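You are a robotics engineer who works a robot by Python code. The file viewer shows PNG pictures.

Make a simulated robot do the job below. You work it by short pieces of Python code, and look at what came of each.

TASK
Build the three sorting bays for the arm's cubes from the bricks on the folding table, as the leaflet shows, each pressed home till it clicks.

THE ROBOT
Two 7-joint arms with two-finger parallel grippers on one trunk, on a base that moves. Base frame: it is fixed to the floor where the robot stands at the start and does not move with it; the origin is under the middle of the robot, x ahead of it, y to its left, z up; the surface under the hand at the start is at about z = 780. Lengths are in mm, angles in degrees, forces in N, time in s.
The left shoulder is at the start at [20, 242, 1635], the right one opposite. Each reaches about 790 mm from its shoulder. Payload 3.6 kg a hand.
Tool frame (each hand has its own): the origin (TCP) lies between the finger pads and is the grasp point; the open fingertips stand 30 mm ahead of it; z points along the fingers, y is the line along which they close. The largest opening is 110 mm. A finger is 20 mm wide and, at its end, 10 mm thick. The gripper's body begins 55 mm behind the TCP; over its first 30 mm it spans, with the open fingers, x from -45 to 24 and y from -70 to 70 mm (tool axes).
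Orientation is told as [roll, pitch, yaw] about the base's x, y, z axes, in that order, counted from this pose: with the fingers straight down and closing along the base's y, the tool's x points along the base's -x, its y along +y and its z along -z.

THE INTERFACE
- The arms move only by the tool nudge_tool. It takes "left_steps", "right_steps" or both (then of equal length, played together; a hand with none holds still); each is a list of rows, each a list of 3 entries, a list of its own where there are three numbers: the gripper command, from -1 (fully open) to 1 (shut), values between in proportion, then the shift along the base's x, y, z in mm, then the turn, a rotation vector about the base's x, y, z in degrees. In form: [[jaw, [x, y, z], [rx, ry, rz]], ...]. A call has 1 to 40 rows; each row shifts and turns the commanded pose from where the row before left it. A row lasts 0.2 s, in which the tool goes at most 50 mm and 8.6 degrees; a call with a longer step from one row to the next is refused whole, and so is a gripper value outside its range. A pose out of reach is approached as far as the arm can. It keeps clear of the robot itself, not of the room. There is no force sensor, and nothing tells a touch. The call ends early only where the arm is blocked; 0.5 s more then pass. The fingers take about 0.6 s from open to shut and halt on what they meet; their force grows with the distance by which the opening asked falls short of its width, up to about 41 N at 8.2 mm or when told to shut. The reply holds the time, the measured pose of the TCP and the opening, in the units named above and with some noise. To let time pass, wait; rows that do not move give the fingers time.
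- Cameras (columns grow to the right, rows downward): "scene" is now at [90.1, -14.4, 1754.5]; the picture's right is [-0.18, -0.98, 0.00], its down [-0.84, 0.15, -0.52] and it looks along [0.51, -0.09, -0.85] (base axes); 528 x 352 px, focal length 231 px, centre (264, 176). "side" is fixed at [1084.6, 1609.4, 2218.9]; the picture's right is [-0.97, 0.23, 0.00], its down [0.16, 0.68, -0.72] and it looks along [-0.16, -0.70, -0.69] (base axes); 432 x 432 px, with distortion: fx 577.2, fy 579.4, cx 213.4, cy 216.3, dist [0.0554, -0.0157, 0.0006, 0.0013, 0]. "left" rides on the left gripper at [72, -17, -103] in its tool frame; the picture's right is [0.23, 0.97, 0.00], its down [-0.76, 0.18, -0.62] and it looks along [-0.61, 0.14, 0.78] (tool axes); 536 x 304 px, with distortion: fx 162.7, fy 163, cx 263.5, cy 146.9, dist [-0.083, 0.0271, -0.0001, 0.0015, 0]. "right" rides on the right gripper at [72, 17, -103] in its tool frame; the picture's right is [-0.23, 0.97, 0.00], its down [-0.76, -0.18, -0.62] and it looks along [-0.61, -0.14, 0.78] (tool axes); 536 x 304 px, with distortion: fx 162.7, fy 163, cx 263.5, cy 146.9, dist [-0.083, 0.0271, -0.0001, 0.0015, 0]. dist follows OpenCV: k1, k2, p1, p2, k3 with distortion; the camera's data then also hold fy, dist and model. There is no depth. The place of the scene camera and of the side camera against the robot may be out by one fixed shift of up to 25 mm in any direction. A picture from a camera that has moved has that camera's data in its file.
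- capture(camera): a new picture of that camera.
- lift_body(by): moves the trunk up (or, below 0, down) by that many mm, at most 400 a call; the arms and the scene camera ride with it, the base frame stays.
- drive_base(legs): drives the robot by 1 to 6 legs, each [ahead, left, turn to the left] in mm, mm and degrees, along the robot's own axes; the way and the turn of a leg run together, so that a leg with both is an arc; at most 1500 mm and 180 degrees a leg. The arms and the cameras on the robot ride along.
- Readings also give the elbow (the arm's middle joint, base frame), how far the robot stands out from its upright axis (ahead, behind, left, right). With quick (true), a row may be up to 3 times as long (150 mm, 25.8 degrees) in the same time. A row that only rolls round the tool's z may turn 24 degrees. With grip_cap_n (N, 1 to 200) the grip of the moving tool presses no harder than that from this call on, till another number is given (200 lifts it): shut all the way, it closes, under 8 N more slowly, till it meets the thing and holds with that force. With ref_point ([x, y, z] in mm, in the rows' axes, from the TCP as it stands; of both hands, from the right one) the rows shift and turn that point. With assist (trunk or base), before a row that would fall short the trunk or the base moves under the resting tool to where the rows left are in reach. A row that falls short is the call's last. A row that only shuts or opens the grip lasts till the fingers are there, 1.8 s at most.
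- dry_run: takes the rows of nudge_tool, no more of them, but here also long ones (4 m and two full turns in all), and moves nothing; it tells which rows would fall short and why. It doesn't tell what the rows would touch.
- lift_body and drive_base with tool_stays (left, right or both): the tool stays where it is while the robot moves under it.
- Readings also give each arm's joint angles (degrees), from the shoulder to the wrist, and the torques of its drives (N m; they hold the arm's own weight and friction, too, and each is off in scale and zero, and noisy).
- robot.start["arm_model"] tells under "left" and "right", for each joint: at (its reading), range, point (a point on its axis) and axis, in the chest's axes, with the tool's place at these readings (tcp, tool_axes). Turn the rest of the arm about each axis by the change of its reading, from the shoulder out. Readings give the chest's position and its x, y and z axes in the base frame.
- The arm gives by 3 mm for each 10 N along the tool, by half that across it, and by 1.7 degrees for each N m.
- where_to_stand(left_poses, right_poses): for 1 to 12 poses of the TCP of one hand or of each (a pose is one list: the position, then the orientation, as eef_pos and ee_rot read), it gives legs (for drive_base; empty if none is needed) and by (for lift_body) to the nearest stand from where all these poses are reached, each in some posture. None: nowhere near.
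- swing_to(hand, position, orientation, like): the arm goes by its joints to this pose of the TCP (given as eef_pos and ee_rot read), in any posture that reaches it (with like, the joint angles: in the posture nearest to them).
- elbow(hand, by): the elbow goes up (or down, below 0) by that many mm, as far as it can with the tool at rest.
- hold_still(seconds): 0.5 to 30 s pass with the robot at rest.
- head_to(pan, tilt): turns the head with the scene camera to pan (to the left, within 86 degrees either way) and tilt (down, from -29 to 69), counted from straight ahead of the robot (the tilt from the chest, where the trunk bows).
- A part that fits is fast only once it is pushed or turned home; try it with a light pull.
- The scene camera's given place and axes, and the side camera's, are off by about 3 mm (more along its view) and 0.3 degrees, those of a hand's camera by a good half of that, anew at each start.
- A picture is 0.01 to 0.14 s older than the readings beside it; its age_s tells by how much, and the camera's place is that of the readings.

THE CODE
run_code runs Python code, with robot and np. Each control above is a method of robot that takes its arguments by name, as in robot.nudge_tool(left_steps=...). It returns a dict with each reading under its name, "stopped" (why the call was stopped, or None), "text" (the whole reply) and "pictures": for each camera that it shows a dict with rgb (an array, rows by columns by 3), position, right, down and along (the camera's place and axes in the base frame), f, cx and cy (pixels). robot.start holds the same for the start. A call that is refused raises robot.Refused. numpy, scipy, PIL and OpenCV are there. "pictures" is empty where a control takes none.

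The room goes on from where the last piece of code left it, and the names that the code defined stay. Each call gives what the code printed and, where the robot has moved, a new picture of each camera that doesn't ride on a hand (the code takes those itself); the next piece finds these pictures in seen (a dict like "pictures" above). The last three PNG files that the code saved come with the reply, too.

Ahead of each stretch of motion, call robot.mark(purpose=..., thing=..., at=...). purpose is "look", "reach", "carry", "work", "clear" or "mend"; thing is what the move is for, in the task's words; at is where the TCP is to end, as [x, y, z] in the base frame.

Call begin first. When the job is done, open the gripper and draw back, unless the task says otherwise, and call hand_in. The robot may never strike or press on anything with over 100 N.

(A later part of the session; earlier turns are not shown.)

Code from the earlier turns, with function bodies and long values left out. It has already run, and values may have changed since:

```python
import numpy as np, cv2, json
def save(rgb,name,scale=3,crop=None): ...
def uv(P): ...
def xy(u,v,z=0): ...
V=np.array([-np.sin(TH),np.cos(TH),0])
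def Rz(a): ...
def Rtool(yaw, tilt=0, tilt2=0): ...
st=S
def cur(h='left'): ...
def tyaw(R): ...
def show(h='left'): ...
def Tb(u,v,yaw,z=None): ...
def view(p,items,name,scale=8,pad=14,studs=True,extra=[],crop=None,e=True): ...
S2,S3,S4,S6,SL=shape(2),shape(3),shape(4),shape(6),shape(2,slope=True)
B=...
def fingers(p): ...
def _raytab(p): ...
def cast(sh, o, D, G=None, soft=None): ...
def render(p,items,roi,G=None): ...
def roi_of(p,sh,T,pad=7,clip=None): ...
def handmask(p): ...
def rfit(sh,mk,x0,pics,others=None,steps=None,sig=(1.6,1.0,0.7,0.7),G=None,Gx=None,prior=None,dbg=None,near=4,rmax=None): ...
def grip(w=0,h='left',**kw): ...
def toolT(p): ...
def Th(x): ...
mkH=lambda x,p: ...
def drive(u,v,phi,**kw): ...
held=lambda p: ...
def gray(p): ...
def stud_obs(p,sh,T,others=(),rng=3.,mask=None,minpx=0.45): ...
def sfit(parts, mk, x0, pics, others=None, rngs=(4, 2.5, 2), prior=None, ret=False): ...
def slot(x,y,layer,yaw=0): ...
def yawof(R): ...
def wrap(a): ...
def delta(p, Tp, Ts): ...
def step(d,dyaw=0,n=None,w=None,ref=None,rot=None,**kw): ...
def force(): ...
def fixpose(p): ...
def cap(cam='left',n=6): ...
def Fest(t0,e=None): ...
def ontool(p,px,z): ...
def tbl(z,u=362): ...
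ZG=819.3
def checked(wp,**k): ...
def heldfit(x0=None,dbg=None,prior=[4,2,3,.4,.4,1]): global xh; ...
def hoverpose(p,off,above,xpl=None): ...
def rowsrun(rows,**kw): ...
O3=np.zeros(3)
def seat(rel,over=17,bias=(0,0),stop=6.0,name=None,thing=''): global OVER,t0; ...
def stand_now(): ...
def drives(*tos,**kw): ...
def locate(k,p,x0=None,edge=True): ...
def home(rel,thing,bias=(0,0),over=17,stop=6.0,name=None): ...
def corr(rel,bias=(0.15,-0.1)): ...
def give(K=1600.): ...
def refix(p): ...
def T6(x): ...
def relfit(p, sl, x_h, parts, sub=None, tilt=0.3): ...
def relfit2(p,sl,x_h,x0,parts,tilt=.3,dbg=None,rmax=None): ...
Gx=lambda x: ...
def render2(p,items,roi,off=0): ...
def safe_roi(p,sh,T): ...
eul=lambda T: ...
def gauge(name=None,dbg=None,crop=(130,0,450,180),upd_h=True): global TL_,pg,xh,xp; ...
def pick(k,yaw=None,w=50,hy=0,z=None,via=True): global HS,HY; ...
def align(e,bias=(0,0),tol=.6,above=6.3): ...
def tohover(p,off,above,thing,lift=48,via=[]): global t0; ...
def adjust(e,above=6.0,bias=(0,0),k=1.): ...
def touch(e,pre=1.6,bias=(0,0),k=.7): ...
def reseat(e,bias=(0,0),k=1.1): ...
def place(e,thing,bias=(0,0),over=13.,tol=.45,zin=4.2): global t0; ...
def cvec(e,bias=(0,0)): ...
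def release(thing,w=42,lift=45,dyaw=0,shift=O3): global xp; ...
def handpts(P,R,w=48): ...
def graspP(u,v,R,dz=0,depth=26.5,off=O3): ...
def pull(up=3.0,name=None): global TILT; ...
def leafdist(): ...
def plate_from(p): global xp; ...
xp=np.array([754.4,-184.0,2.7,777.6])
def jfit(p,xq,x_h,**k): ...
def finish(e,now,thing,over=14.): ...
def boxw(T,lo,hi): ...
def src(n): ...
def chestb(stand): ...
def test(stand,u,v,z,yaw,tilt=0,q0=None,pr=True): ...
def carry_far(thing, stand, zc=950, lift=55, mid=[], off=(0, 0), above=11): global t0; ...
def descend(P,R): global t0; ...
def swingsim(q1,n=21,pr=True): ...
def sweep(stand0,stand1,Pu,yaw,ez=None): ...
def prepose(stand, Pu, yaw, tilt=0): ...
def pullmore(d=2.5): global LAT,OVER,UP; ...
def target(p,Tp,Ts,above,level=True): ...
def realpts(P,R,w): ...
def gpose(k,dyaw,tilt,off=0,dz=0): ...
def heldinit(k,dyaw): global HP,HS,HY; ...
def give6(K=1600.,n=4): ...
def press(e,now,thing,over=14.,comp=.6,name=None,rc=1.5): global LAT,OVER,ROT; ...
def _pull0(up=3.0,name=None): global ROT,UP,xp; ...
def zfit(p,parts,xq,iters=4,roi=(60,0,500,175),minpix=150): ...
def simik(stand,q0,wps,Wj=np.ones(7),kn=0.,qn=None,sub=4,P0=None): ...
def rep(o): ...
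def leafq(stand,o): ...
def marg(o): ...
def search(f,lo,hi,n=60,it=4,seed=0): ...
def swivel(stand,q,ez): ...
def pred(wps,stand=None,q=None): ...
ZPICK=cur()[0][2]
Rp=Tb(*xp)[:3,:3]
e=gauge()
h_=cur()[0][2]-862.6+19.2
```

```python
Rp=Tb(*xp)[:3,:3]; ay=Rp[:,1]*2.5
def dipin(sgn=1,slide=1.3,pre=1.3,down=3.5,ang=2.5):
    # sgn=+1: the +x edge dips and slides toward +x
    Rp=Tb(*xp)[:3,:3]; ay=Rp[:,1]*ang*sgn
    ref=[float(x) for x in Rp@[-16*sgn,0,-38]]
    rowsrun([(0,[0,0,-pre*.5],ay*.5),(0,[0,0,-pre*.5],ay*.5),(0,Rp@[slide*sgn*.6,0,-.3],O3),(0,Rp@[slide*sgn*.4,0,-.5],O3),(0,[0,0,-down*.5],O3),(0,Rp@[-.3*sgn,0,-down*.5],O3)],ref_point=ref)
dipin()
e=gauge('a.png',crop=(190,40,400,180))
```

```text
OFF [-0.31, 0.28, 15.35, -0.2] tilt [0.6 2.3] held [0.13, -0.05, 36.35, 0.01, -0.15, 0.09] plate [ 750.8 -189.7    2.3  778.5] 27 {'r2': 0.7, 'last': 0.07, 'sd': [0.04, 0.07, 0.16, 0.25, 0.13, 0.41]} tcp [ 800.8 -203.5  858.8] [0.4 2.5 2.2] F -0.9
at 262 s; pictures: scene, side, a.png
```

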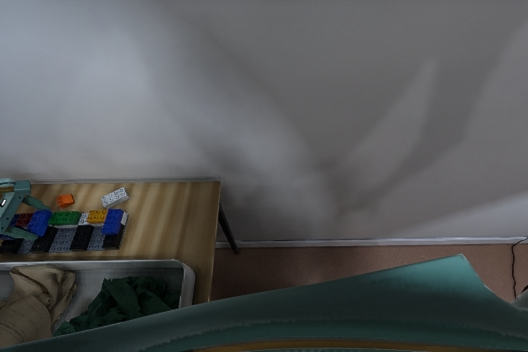

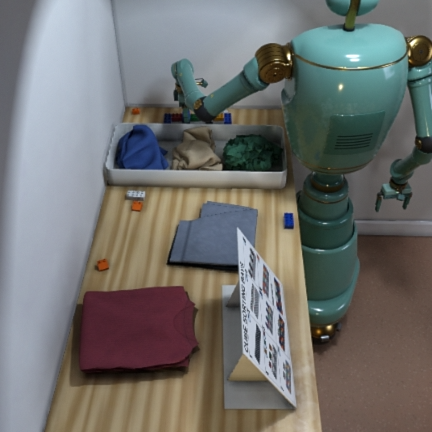

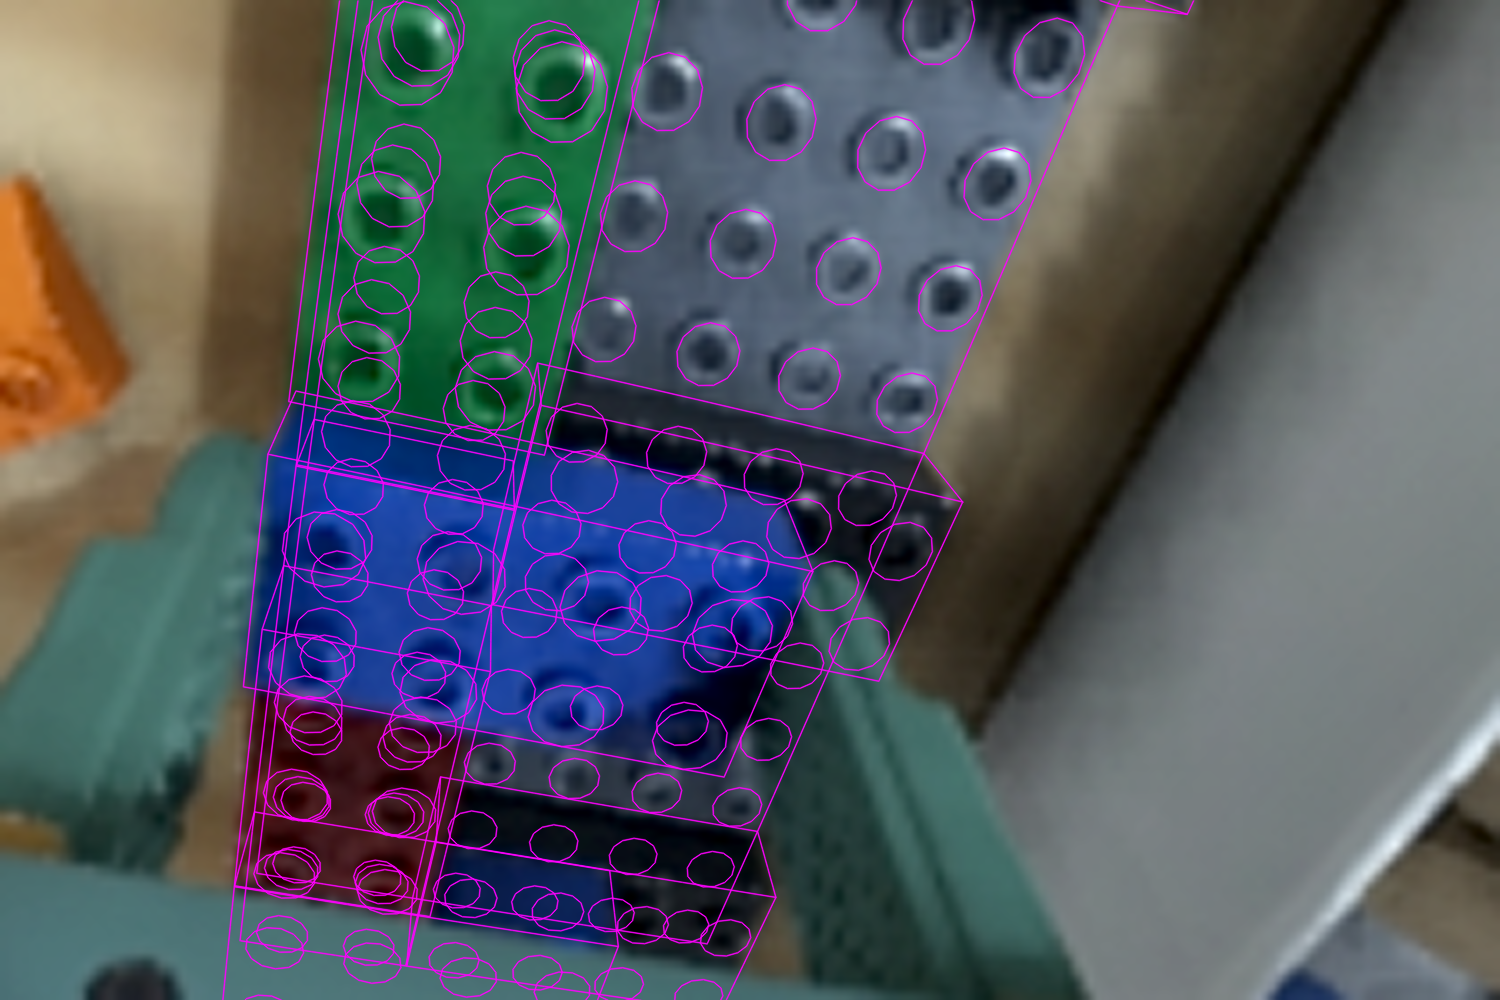

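```python
def levelin(e,sgn=1,ang=2.5,above=7.2):
    Rp=Tb(*xp)[:3,:3]; ay=-Rp[:,1]*ang*sgn; d=e[2]-above
    rowsrun([(0,Rp@[0,-e[1]*.5,-d*.15],ay*.5),(0,Rp@[0,-e[1]*.4,-d*.25],ay*.5),(0,[0,0,-d*.35],O3),(0,[0,0,-d*.25],O3)],ref_point=[0,0,-35.])
    return gauge('a.png',crop=(190,40,400,180))
e=levelin(e)
assert e[2]<9
ok,e=place(e,'blue 2x4 brick',bias=(e[0],0),over=15.5)
```

```text
OFF [-0.4, 0.17, 6.54, -0.22] tilt [ 0.5 -0.1] held [-0.34, -0.04, 36.94, 0.0, -0.18, 0.12] plate [ 751.6 -189.6    2.2  778. ] 30 {'r2': 0.69, 'last': 0.08, 'sd': [0.04, 0.07, 0.14, 0.25, 0.13, 0.41]} tcp [ 799.5 -203.7  849.8] [0.3 0.1 2.1] F 1.0
 OFF [-0.21, -0.26, 4.2, -0.24] tilt [ 0.4 -0. ] held [-0.13, -0.03, 36.76, 0.0, -0.13, 0.14] plate [ 751.5 -188.5    2.2  778.3] 27 {'r2': 0.7, 'last': 0.06, 'sd': [0.04, 0.07, 0.13, 0.27, 0.13, 0.44]} tcp [ 799.8 -202.9  847.7] [0.2 0.1 2.1] F 2.7
 OFF [-0.04, -0.05, 0.2, -0.11] tilt [ 0.3 -0.3] held [-0.26, 0.01, 36.99, 0.01, -0.08, 0.16] plate [ 751.2 -189.1    2.1  778.1] 26 {'r2': 0.71, 'last': 0.07, 'sd': [0.04, 0.07, 0.13, 0.25, 0.13, 0.4]} tcp [ 799.4 -203.3  843.6] [ 0.  -0.2  2.1] F 37.8
 fell 4.1 over 15.6
 OFF [-0.06, -0.0, 0.19, -0.14] tilt [ 0.3 -0.3] held [-0.21, 0.02, 36.93, 0.01, -0.06, 0.2] plate [ 751.6 -188.3    2.   780.3] 26 {'r2': 0.71, 'last': 0.07, 'sd': [0.04, 0.06, 0.12, 0.27, 0.12, 0.44]} tcp [ 799.9 -202.8  845.5] [ 0.3 -0.1  2.1] F -3.1
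 rose 1.9
HOLDS
at 266 s; pictures: scene, side, a.png
```

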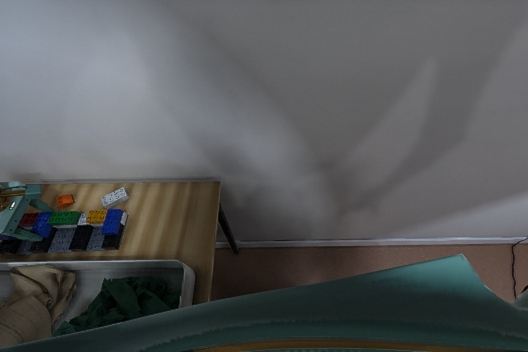

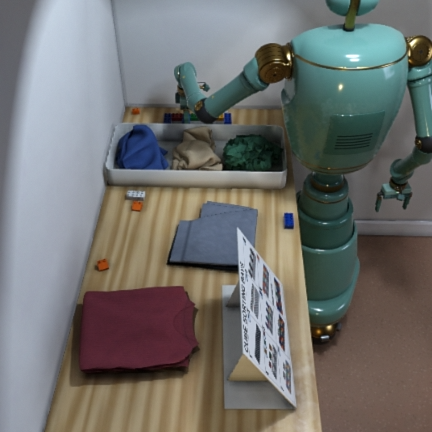

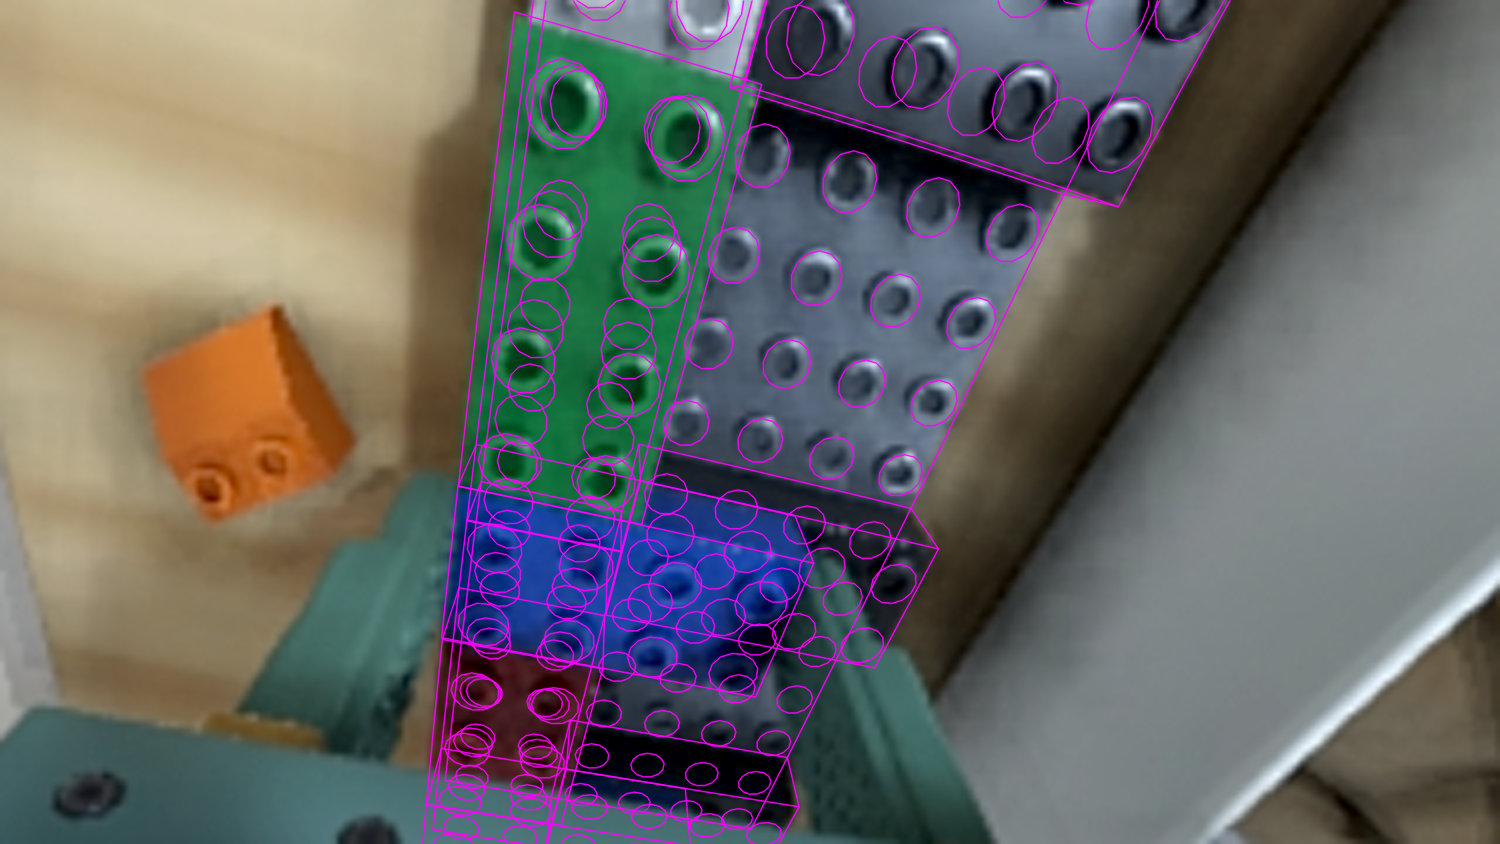

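```python
def prepose_from(s,stand,Pu,yaw,tilt=0):
    dphi=s[2]-stand[2]; rel=Rz(dphi)@np.array([Pu[0]-stand[0],Pu[1]-stand[1],0]); return xy(s[0]+rel[0],s[1]+rel[1],Pu[2]),Rtool(yaw+dphi,tilt)
s=stand_now(); q0=st['left_joint angles']
for SB,Pu in(((50,200,-30),(465,335,942)),((30,260,-50),(470,320,942)),((0,300,-65),(470,320,942)),((-20,330,-80),(470,320,942))):
    s1=np.r_[SB,s[3]]; Pm,Rm=prepose_from(s,SB,Pu,-5)
    o0=simik(s,q0,[(xy(798,-203,885),Rtool(2),0),(Pm,Rm,0)],sub=2)
    o1=simik(s1,o0[-1,:7],[(xy(400,366,885),Rtool(-1),0),(xy(394,368,819),Rtool(-1),0),(xy(394,368,865),Rtool(-1),0),(xy(Pu[0]+10,Pu[1]-15,947),Rtool(10),0)],sub=2)
    o2=simik(s,o1[-1,:7],[(xy(702,-205,905),Rtool(2),0),(xy(702,-205,845),Rtool(2),0)],sub=2)
    print(SB,uv(Pm),tyaw(Rm)[2],'marg',[round(marg(o)) for o in(o0,o1,o2)],o2[-1].round(),'leaf',leafq(s1,o1))
```

```text
(50, 200, -30) [ 604.5 -108.7  942. ] -55.20000000000001 marg [7, 3, 11] [  13.   36.   -5.   95.   79. -122.  132.  672.   82. 1015.] leaf 229
(30, 260, -50) [645.6 -45.7 942. ] -35.199999999999996 marg [2, -2, 8] [  13.   35.   -4.   95.   79. -123.  131.  669.   82. 1014.] leaf 219
(0, 300, -65) [693.9  19.8 942. ] -20.200000000000003 marg [3, -1, 7] [  13.   37.   -6.   95.   79. -121.  132.  676.   83. 1019.] leaf 244
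(-20, 330, -80) [725.1 112.  942. ] -5.200000000000004 marg [5, 2, 7] [  14.   39.   -8.   95.   80. -119.  132.  682.   84. 1024.] leaf 282
at 266 s; pictures: none, as the robot has not moved
```

```python
for SB,Pu in(((40,200,-30),(480,325,942)),((20,260,-50),(490,305,942)),((0,300,-62),(490,300,942))):
    s1=np.r_[SB,s[3]]; Pm,Rm=prepose_from(s,SB,Pu,-5)
    o0=simik(s,q0,[(xy(798,-203,885),Rtool(2),0),(Pm,Rm,0)],sub=2)
    o1=simik(s1,o0[-1,:7],[(xy(405,362,880),Rtool(-1),0),(xy(394,368,819),Rtool(-1),0),(xy(394,368,865),Rtool(-1),0),(xy(Pu[0]+10,Pu[1]-10,947),Rtool(10),0)],sub=2)
    o2=simik(s,o1[-1,:7],[(xy(702,-205,905),Rtool(2),0),(xy(702,-205,845),Rtool(2),0)],sub=2)
    print(SB,uv(Pm),tyaw(Rm)[2],'leaf',leafq(s1,o1)); [rep(o) for o in(o0,o1,o2)]
```

```text
(40, 200, -30) [ 612.8 -134.3  942. ] -55.20000000000001 leaf 241
end [   6.   52.  -11.  130.  104. -135.  114.  727.  124. 1067.] qmin [   5.   43.  -11.   81.   81. -135.  114.] qmax [  19.   52.   -0.  130.  104. -118.  120.] elb z 1046.0 1067.0
end [  10.   51.  -13.  128.  107. -139.  131.  365.  565. 1063.] qmin [ -24.   35.  -13.  128.   67. -139.   90.] qmax [  10.   51.    1.  136.  107. -115.  131.] elb z 1027.0 1063.0
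end [  13.   37.   -6.   95.   79. -121.  132.  675.   83. 1018.] qmin [  11.   37.  -12.   95.   79. -138.  132.] qmax [  15.   50.   -6.  126.  106. -121.  144.] elb z 1018.0 1061.0
(20, 260, -50) [664.  -73.8 942. ] -35.199999999999996 leaf 205
end [ -19.   53.   15.  134.  101. -128.  117.  724.  206. 1087.] qmin [ -19.   43.   -1.   81.   81. -128.  117.] qmax [  19.   53.   15.  134.  101. -118.  122.] elb z 1046.0 1087.0
end [ -14.   52.   13.  132.  105. -133.  135.  407.  563. 1078.] qmin [ -40.   22.   13.  132.   63. -133.   90.] qmax [ -14.   52.   19.  141.  105. -110.  135.] elb z 1043.0 1078.0
end [  13.   37.   -6.   95.   79. -122.  132.  674.   83. 1017.] qmin [  -8.   37.   -6.   95.   79. -132.  132.] qmax [  15.   52.    8.  127.  103. -122.  144.] elb z 1017.0 1074.0
(0, 300, -62) [700.6 -29.3 942. ] -23.200000000000006 leaf 219
end [ -32.   47.   32.  134.  101. -127.  116.  698.  257. 1089.] qmin [ -32.   43.   -1.   81.   81. -127.  116.] qmax [  19.   52.   32.  134.  101. -118.  123.] elb z 1046.0 1089.0
end [ -28.   47.   30.  132.  104. -132.  134.  406.  558. 1081.] qmin [ -44.   13.   26.  132.   63. -132.   87.] qmax [ -28.   47.   32.  141.  104. -110.  134.] elb z 1046.0 1081.0
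end [  14.   38.   -7.   95.   80. -120.  132.  678.   83. 1020.] qmin [ -23.   38.   -7.   95.   80. -130.  132.] qmax [  15.   52.   25.  129.  103. -120.  144.] elb z 1020.0 1080.0
at 266 s; pictures: none, as the robot has not moved
```

```python
up=release('blue 2x4 brick',w=74,lift=38)
b_=B['blueB'][1]; robot.mark(purpose='reach',thing='blue 2x4 brick',at=[float(x) for x in xy(b_[0],b_[1],ZG)])
SB=(35,200,-30); Pm,Rm=prepose(SB,(480,325,942),8)
wp=[up,(xy(730,-180,930),Rtool(-12),78),(Pm,Rm,80)]; pred(wp)
checked(wp,v=45,blend=30); show()
drives(SB); show()
wp=[(xy(410,360,882),Rtool(0),80),(xy(b_[0]+2,b_[1],862),Rtool(b_[2]-90),80)]; pred(wp)
checked(wp,v=42,blend=20); show()
p=cap(); locate('blueB',p); view(p,[(S4,Tb(*B['blueB'][1]))],'a.png',pad=40)
```

```text
released w 74.4
end [   7.   51.  -11.  129.  105. -136.  126.  725.  122. 1065.] qmin [   7.   43.  -11.   80.   81. -136.  116.] qmax [  19.   51.   -1.  129.  105. -118.  129.] elb z 1046.0 1068.0
t 269.3 stopped None left tcp [ 613.5 -136.7  941.3] rot [  0.   -0.2 -42.1] w 79.2 elbow [ 724.8  122.2 1066.1] q [7.3, 51.0, -12.2, 128.1, 104.2, -136.0, 126.7] stand [ 235.4  123.3  -80.2 -369.1]
t 272.0 stopped None left tcp [480.6 323.  941.1] rot [-0.1 -0.1  8. ] w 79.2 elbow [ 348.   576.9 1065.9] q [7.2, 51.0, -12.1, 128.0, 104.2, -135.9, 126.6] stand [  36.   201.8  -30.2 -369.2]
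end [ -23.   37.    1.  135.   75. -122.   96.  218.  596. 1034.] qmin [ -23.   37.   -9.  130.   75. -134.   96.] qmax [   1.   50.    1.  135.  100. -122.  123.] elb z 1034.0 1056.0
t 273.6 stopped None left tcp [395.7 369.1 862.4] rot [ 0.3  0.  -1.2] w 79.2 elbow [ 217.4  599.  1031.9] q [-22.9, 38.0, 0.4, 133.8, 75.8, -122.3, 96.6] stand [  36.3  200.7  -30.2 -368.8]
blueB [([394.6, 369.6, 88.5], 0.74), ([394.6, 369.7, 88.5], 0.74)] [0.18, 0.22, 0.51]
at 274 s; pictures: scene, side, a.png
```

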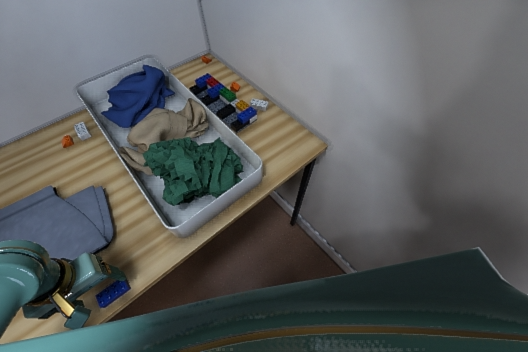

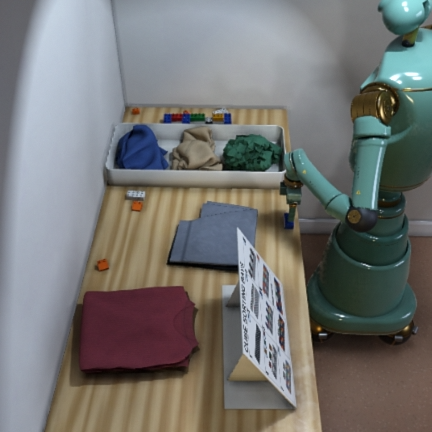

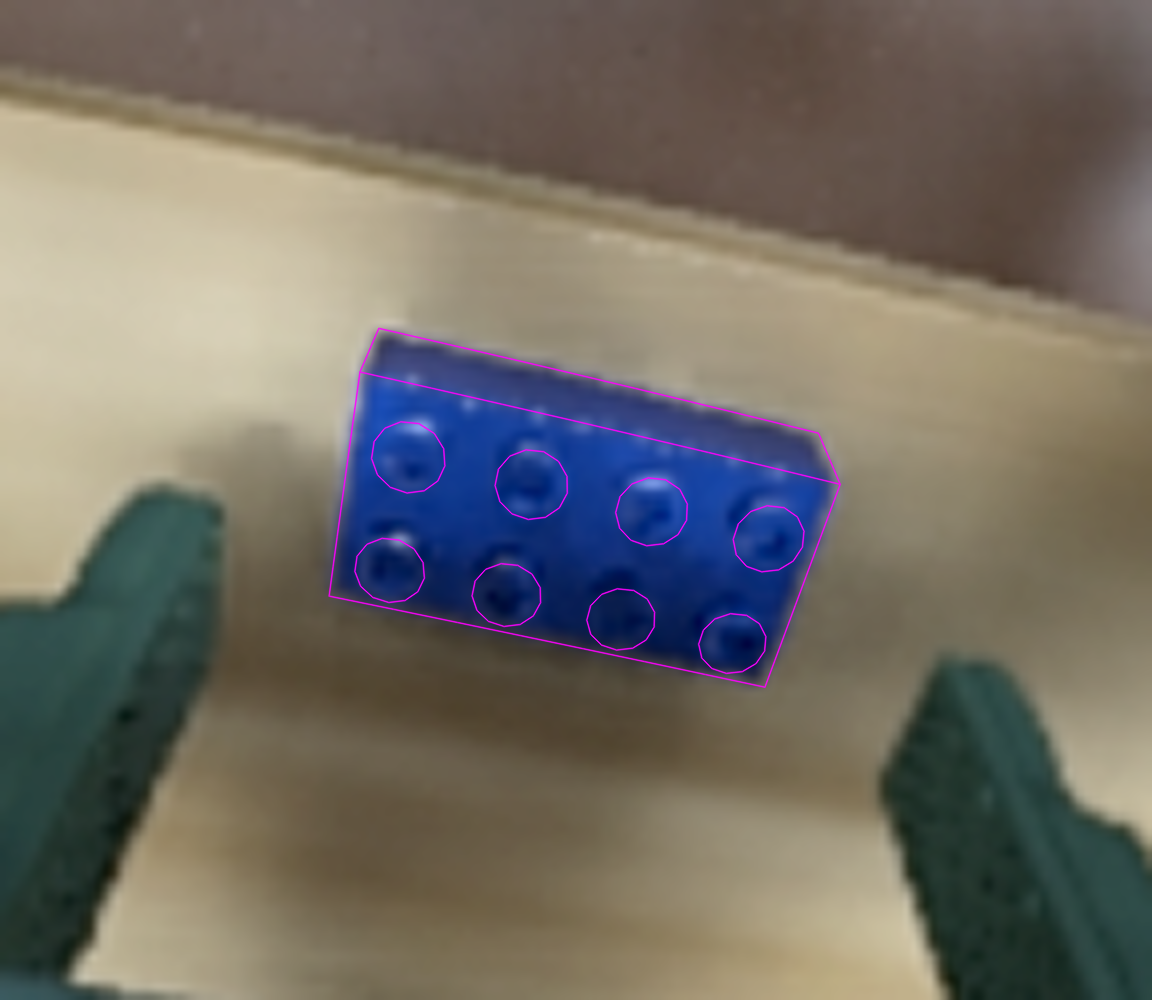

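```python
p=pick('blueB',yaw=B['blueB'][1][2]-90,w=78,hy=90,via=False); ZPICK=cur()[0][2]
assert 61<st['left_grip_width']<63
SLOT=slot(-48,-16,1,90)
P,R=hoverpose(p,(0,0),28); robot.mark(purpose='carry',thing='blue 2x4 brick',at=[float(x) for x in P-[0,0,28]])
P0,R_=cur(); wp=[(P0+[0,0,45],R_,0),(xy(495,335,948),Rtool(35),0)]; pred(wp)
checked(wp,v=45,blend=25); show()
drives((238,115,-80)); show()
p=heldfit(); plate_from(p); P,R=hoverpose(p,(-0.8,0),27.5)
wp=[(P+[0,0,32],R,0),(P,R,0)]; pred(wp)
checked(wp,blend=22,v=42); show(); t0=np.array(st['left_joint torques'])
e=gauge('a.png'); e=gauge(); print('height by TCP',cur()[0][2]-ZPICK-25.6)
```

```text
t 275.6 stopped None left tcp [393.1 371.8 818.8] rot [-0.2 -0.1 -1.3] w 77.3 elbow [ 201.9  586.7 1026.9] q [-23.9, 34.3, -1.8, 126.8, 65.3, -112.2, 86.4] stand [  36.4  200.8  -30.2 -368.9]
 held [-2.55, 0.18, 40.47, 0.0, -0.16, 0.14] 0.75 [0.35, 0.2, 0.62, 0.15, 0.36, 0.33] w 62.2
end [   7.   53.   -8.  127.  106. -135.  150.  356.  581. 1074.] qmin [ -24.   36.   -8.  127.   69. -135.   90.] qmax [   7.   53.    2.  135.  106. -116.  150.] elb z 1031.0 1074.0
t 278.5 stopped None left tcp [495.4 334.3 949.2] rot [ 0.  -0.1 35. ] w 62.2 elbow [ 357.1  578.  1077.2] q [8.0, 52.6, -10.3, 125.9, 105.9, -135.4, 150.9] stand [  36.5  200.8  -30.2 -369. ]
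t 281.4 stopped None left tcp [ 631.9 -147.4  948.7] rot [  0.   -0.1 -14.7] w 62.2 elbow [ 727.5  118.9 1071. ] q [8.0, 52.6, -10.3, 125.9, 105.8, -135.3, 150.8] stand [ 235.3  117.7  -79.6 -367.1]
 held [-2.29, 0.19, 40.01, -0.0, -0.31, 0.34] 0.63 [0.46, 0.23, 0.74, 0.37, 0.36, 0.4] w 62.2
plate [ 750.1 -187.     3.2  778.6] {'n': 11, 'med': 0.67, 'sd': [0.63, 1.35, 0.57, 1.94]}
end [  14.   39.   -6.   99.   85. -127.  139.  685.   81. 1028.] qmin [   9.   39.  -10.   99.   85. -135.  139.] qmax [  15.   51.   -6.  121.  104. -127.  150.] elb z 1028.0 1066.0
t 283.4 stopped None left tcp [ 701.1 -205.6  874.3] rot [-0.3 -0.1  3.3] w 62.2 elbow [ 686.2   84.2 1029. ] q [14.2, 39.7, -7.3, 98.6, 85.3, -125.7, 138.5] stand [ 235.1  118.   -79.5 -366.8]
 OFF [-1.79, 0.95, 30.08, 1.14] tilt [-0.1 -0.1] held [-1.13, 0.03, 38.13, 0.0, -0.09, 0.02] plate [ 751.6 -189.     2.1  778. ] 27 {'r2': 0.67, 'last': 0.08, 'sd': [0.06, 0.08, 0.18, 0.29, 0.13, 0.53]} tcp [ 701.1 -205.6  874.3] [-0.3 -0.1  3.3] F -0.0
 OFF [-1.8, 0.95, 30.04, 1.18] tilt [-0.1 -0.1] held [-1.12, 0.03, 38.1, -0.0, -0.08, -0.02] plate [ 751.6 -189.     2.1  778. ] 27 {'r2': 0.66, 'last': 0.1, 'sd': [0.06, 0.08, 0.18, 0.29, 0.13, 0.51]} tcp [ 701.1 -205.6  874.3] [-0.3 -0.1  3.3] F -0.0
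height by TCP 29.699999999999953
at 283 s; pictures: scene, side, b.png, a.png
```

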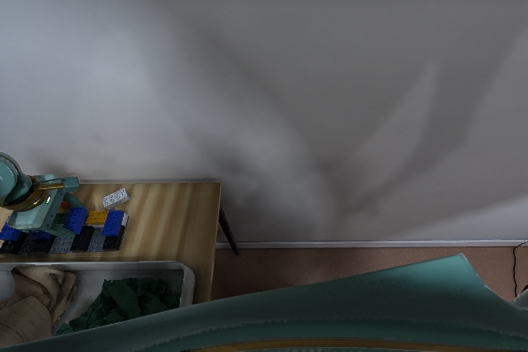

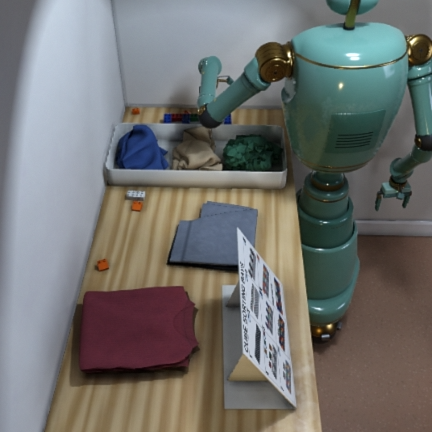

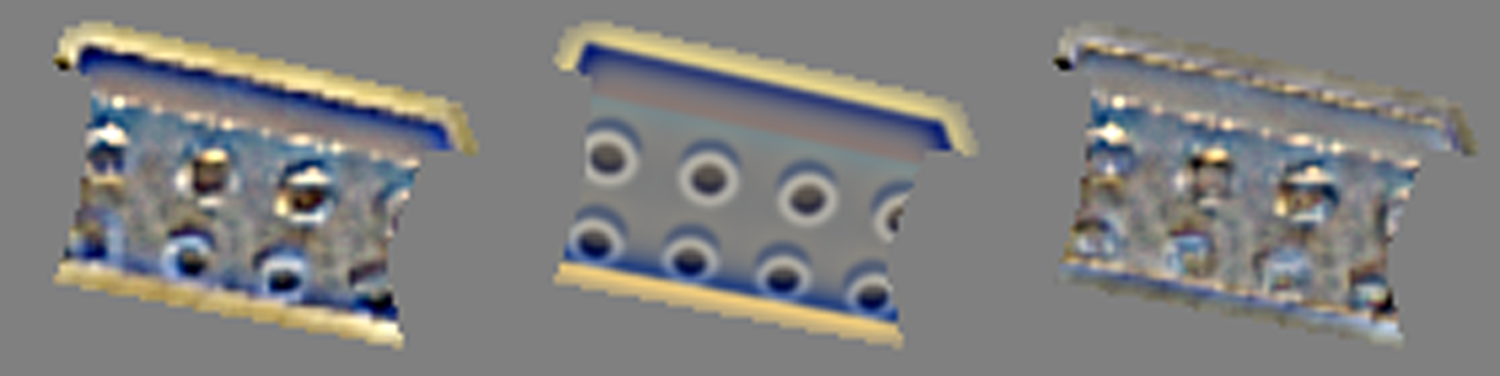

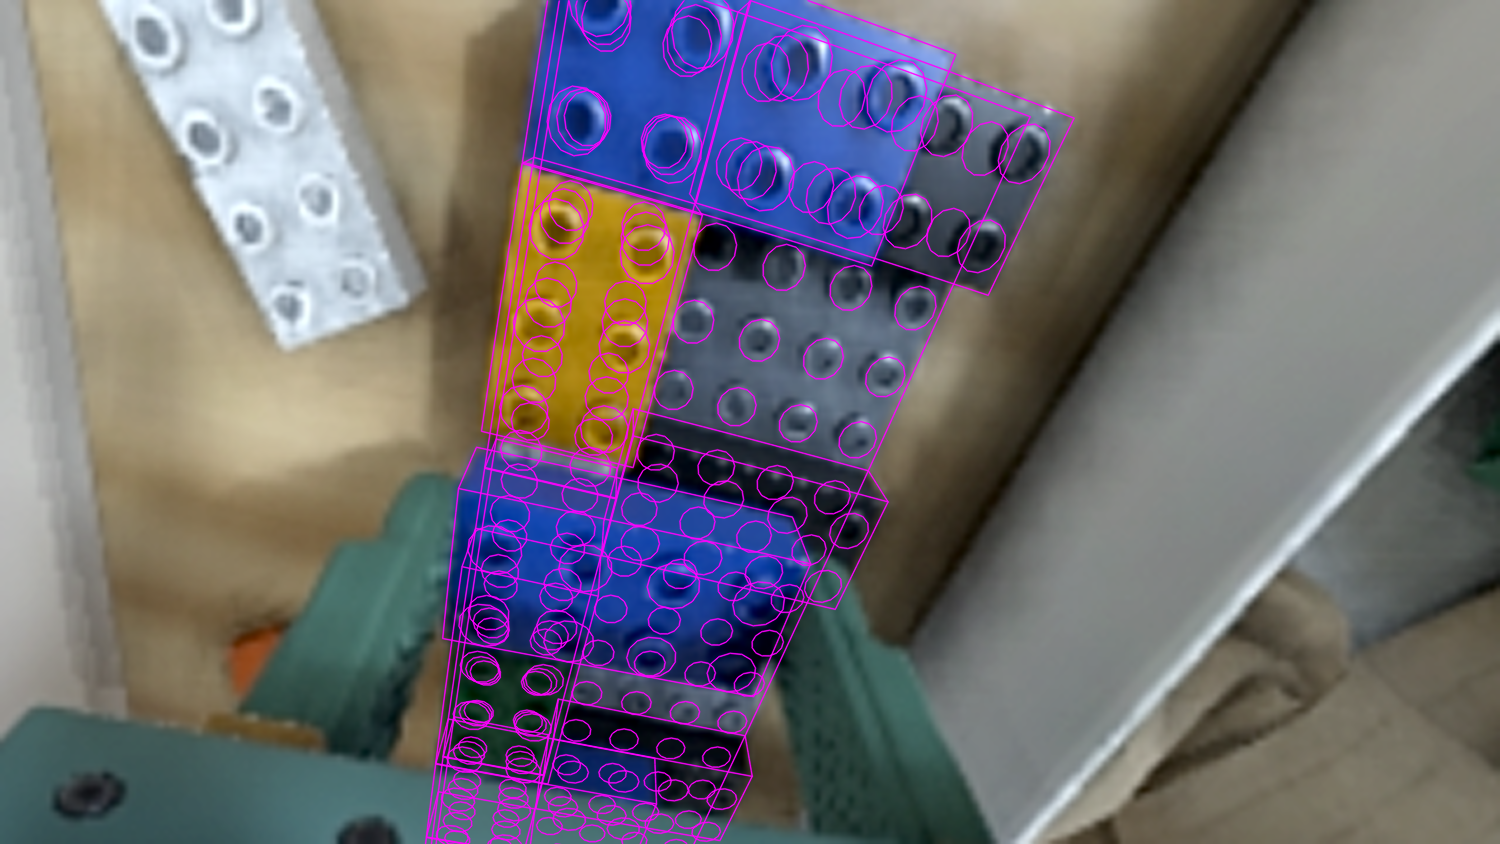

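```python
adjust(e,above=21.6,bias=(-1.0,0)); e=gauge(); print('height by TCP',cur()[0][2]-ZPICK-25.6)
assert -2.2<e[0]<-0.2 and 19.3<e[2]<23.5 and abs(e[3])<.7
dipin(slide=-e[0]+0.6,pre=max(0.4,e[2]-19.8))
e=gauge('a.png',crop=(190,40,400,180))
```

```text
OFF [-1.47, 0.1, 21.55, -0.04] tilt [-0.1 -0.1] held [-0.99, -0.01, 37.89, -0.0, -0.09, 0.1] plate [ 751.5 -189.     2.2  778.8] 24 {'r2': 0.67, 'last': 0.1, 'sd': [0.05, 0.08, 0.16, 0.29, 0.14, 0.53]} tcp [ 701.6 -206.5  866.3] [-0.3 -0.1  2.3] F 0.1
height by TCP 21.699999999999953
 OFF [-0.27, 0.33, 14.37, -0.06] tilt [-0.1  2.3] held [-1.15, 0.06, 38.23, -0.0, -0.08, 0.16] plate [ 752.  -188.9    2.3  779.9] 28 {'r2': 0.67, 'last': 0.12, 'sd': [0.05, 0.08, 0.15, 0.25, 0.13, 0.43]} tcp [ 704.7 -206.2  860.7] [-0.3  2.3  2.4] F -0.5
at 286 s; pictures: scene, side, a.png
```

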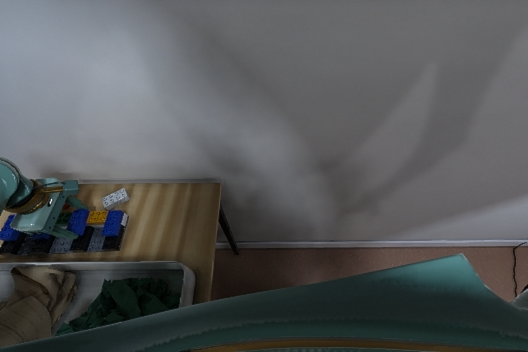

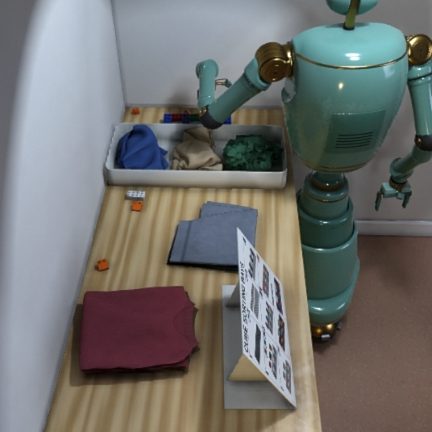

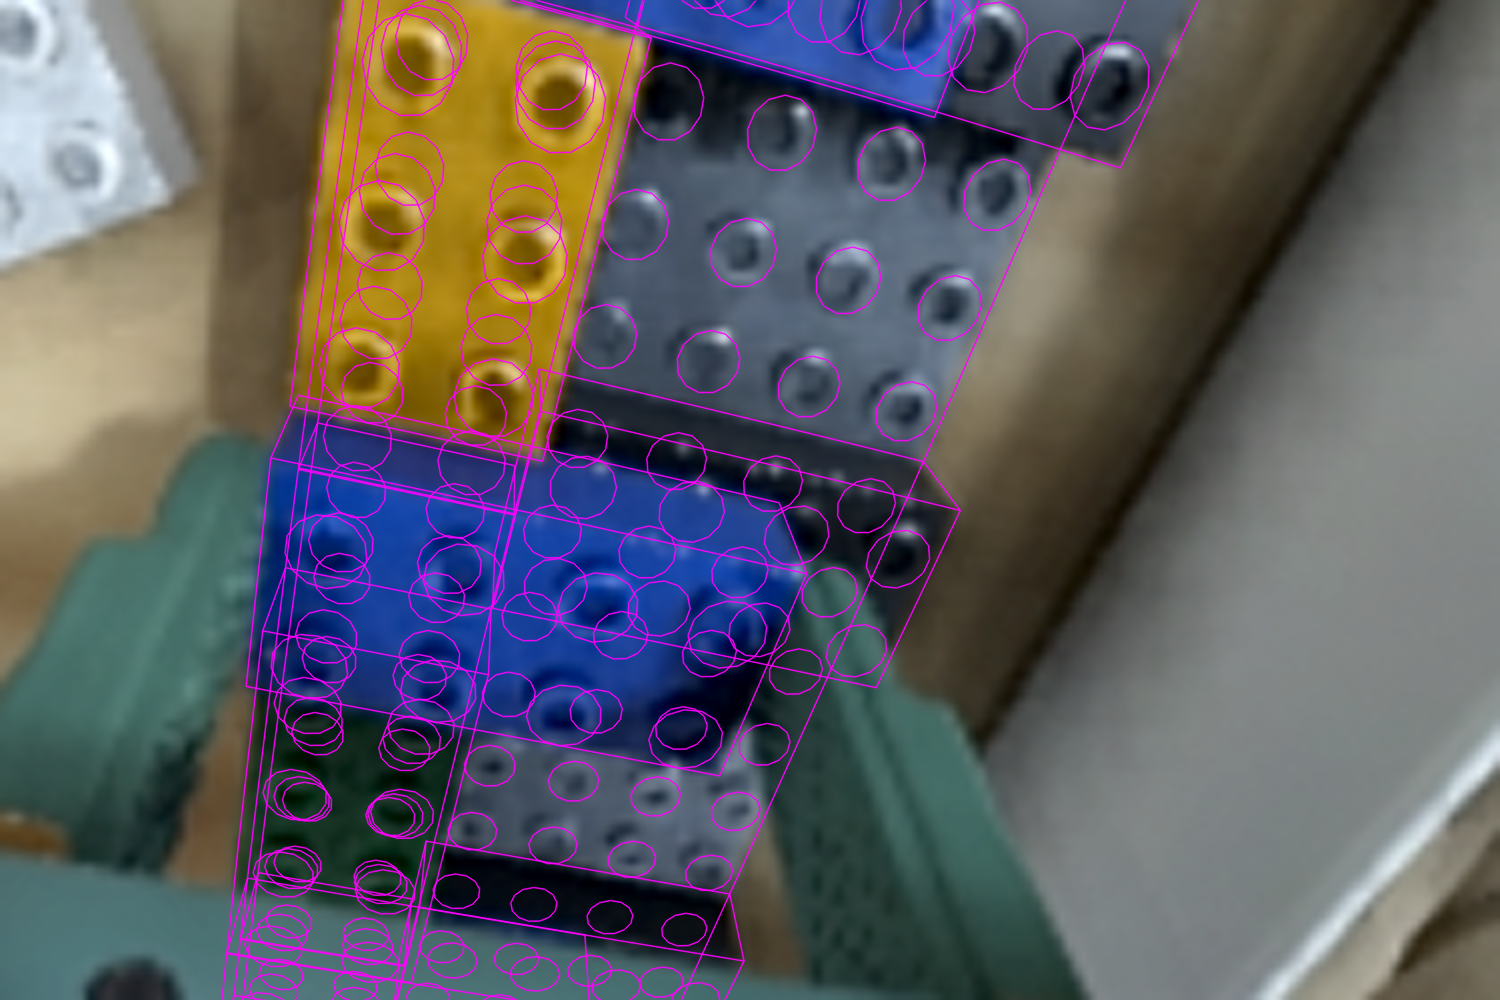

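```python
e=levelin(e)
assert e[2]<9
ok,e=place(e,'blue 2x4 brick',bias=(e[0],0),over=15.5)
```

```text
OFF [-0.11, -0.46, 7.03, -0.06] tilt [ 0.  -0.2] held [-1.28, -0.01, 38.22, -0.0, -0.14, 0.18] plate [ 751.8 -188.4    2.2  778.2] 27 {'r2': 0.69, 'last': 0.09, 'sd': [0.04, 0.07, 0.13, 0.23, 0.13, 0.38]} tcp [ 703.1 -206.3  851.7] [-0.3  0.   2.3] F 1.0
 OFF [0.22, 0.08, 3.11, -0.07] tilt [ 0.2 -0.2] held [-1.2, 0.01, 38.28, -0.0, -0.12, 0.21] plate [ 752.6 -188.6    2.1  777.9] 25 {'r2': 0.71, 'last': 0.12, 'sd': [0.04, 0.07, 0.11, 0.33, 0.14, 0.52]} tcp [ 704.3 -206.   847.4] [-0.2  0.   2.2] F 2.6
 OFF [0.01, -0.02, -0.19, -0.19] tilt [ 0.2 -0.3] held [-1.02, -0.01, 38.08, -0.0, -0.06, 0.27] plate [ 751.3 -188.9    2.1  778.2] 24 {'r2': 0.7, 'last': 0.11, 'sd': [0.04, 0.07, 0.11, 0.35, 0.14, 0.57]} tcp [ 702.8 -206.5  844.3] [-0.1 -0.2  2.2] F 37.2
 fell 3.1 over 15.5
 OFF [-0.04, -0.06, -0.18, -0.23] tilt [ 0.2 -0.2] held [-0.99, -0.02, 38.03, 0.0, -0.05, 0.29] plate [ 751.1 -189.4    2.1  780.7] 23 {'r2': 0.7, 'last': 0.13, 'sd': [0.04, 0.07, 0.11, 0.36, 0.14, 0.58]} tcp [ 702.8 -207.   846.7] [-0.1  0.1  2.2] F -4.6
 rose 2.4
HOLDS
at 290 s; pictures: scene, side, a.png
```

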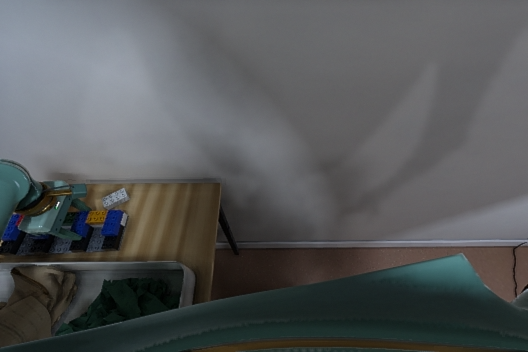

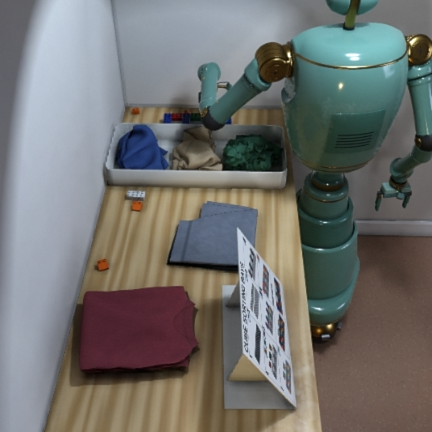

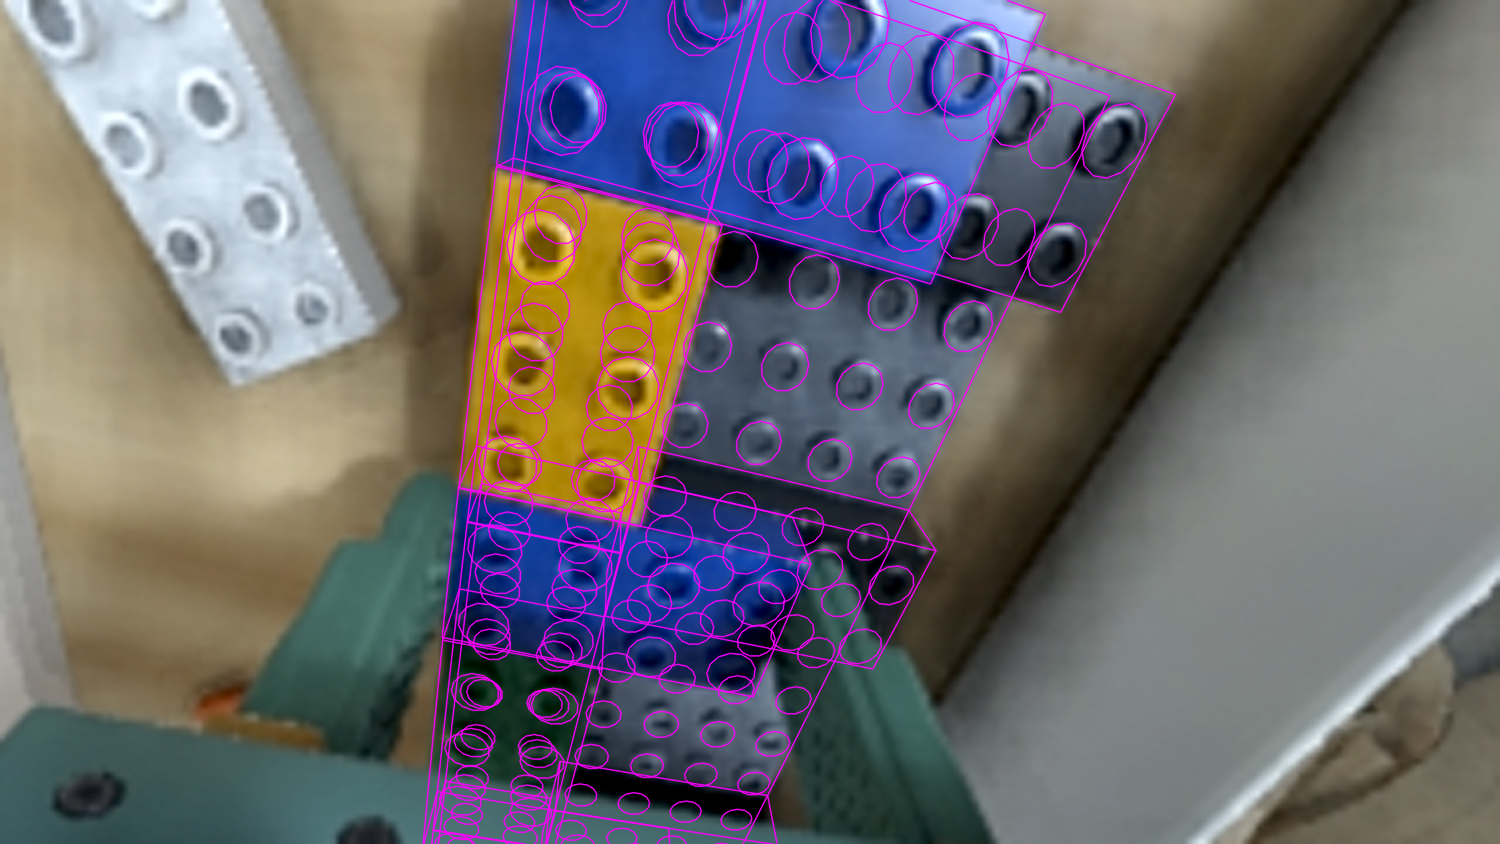

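```python
p=pg
print(B['orD'][1],B['w4B'][1]); locate('w4B',p)
for tl in(-12,-15,-18):
    Pg,Rg=gpose('orD',0,tl,off=-3,dz=-1); q_=realpts(Pg,Rg,44); print(tl,uv(Pg),q_.min(0), 'finger max v',q_[12:24,1].max())
Pg,Rg=gpose('orD',0,-15,off=-3,dz=-1)
o=pred([(xy(703,-207,885),Rtool(2),0),(Pg+[0,0,70]+V*15,Rg,0),(Pg,Rg,0),(Pg+[0,0,75]+V*20,Rg,0),(xy(800,-175,905),Rtool(-60,-15),0),(xy(800,-165,845),Rtool(-88,-15),0)])
```

```text
[ 799.4 -287.    34.4] [ 657.2 -292.6   32.9]
w4B [([657.3, -292.5, 32.8], 0.88), ([657.3, -292.5, 32.8], 0.88)] [0.06, 0.06, 0.16]
-12 [ 806.5 -282.2  817.9] [ 746.5 -350.5  786.5] finger max v -245.41257939101868
-15 [ 807.6 -281.4  817.6] [ 752.1 -346.7  786. ] finger max v -244.949177843914
-18 [ 808.7 -280.7  817.2] [ 757.8 -342.8  785.6] finger max v -244.50816661987278
end [  21.   36.    4.   75.   82. -140.   33.  679.   48. 1028.] qmin [  14.   35.   -7.   50.   77. -151.   33.] qmax [  37.   44.    4.   99.  108. -104.  140.] elb z 1026.0 1067.0
at 290 s; pictures: none, as the robot has not moved
```

```python
up=release('blue 2x4 brick',w=74,lift=38)
robot.mark(purpose='reach',thing='orange slope brick',at=[float(x) for x in Pg])
Ph=Pg+[0,0,50]+V*4
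wp=[up,(xy(775,-255,893),Rtool(26,-11),50),(Ph,Rg,46)]; pred(wp)
checked(wp,v=42,blend=20); show()
p=cap(); save(p['rgb'],'b.png',2.5); locate('orD',p); view(p,[(SL,Tb(*B['orD'][1]))],'a.png',pad=30,scale=12)
```

```text
released w 74.5
end [  36.   36.    1.   57.   82. -112.  132.  692.   -6. 1061.] qmin [  14.   36.   -7.   57.   82. -127.  132.] qmax [  36.   40.    1.   99.   90. -112.  141.] elb z 1025.0 1061.0
t 293.3 stopped None left tcp [ 807.  -276.4  866.2] rot [-0.  14.9 34.4] w 46.2 elbow [ 691.2   -6.2 1064.6] q [36.4, 36.4, -0.3, 55.1, 81.3, -110.7, 130.8] stand [ 235.   117.6  -79.5 -368.4]
orD [([799.9, -287.3, 33.8], 0.56), ([799.9, -287.3, 33.8], 0.56)] [0.43, 0.45, 1.67]
at 293 s; pictures: scene, side, b.png, a.png
```

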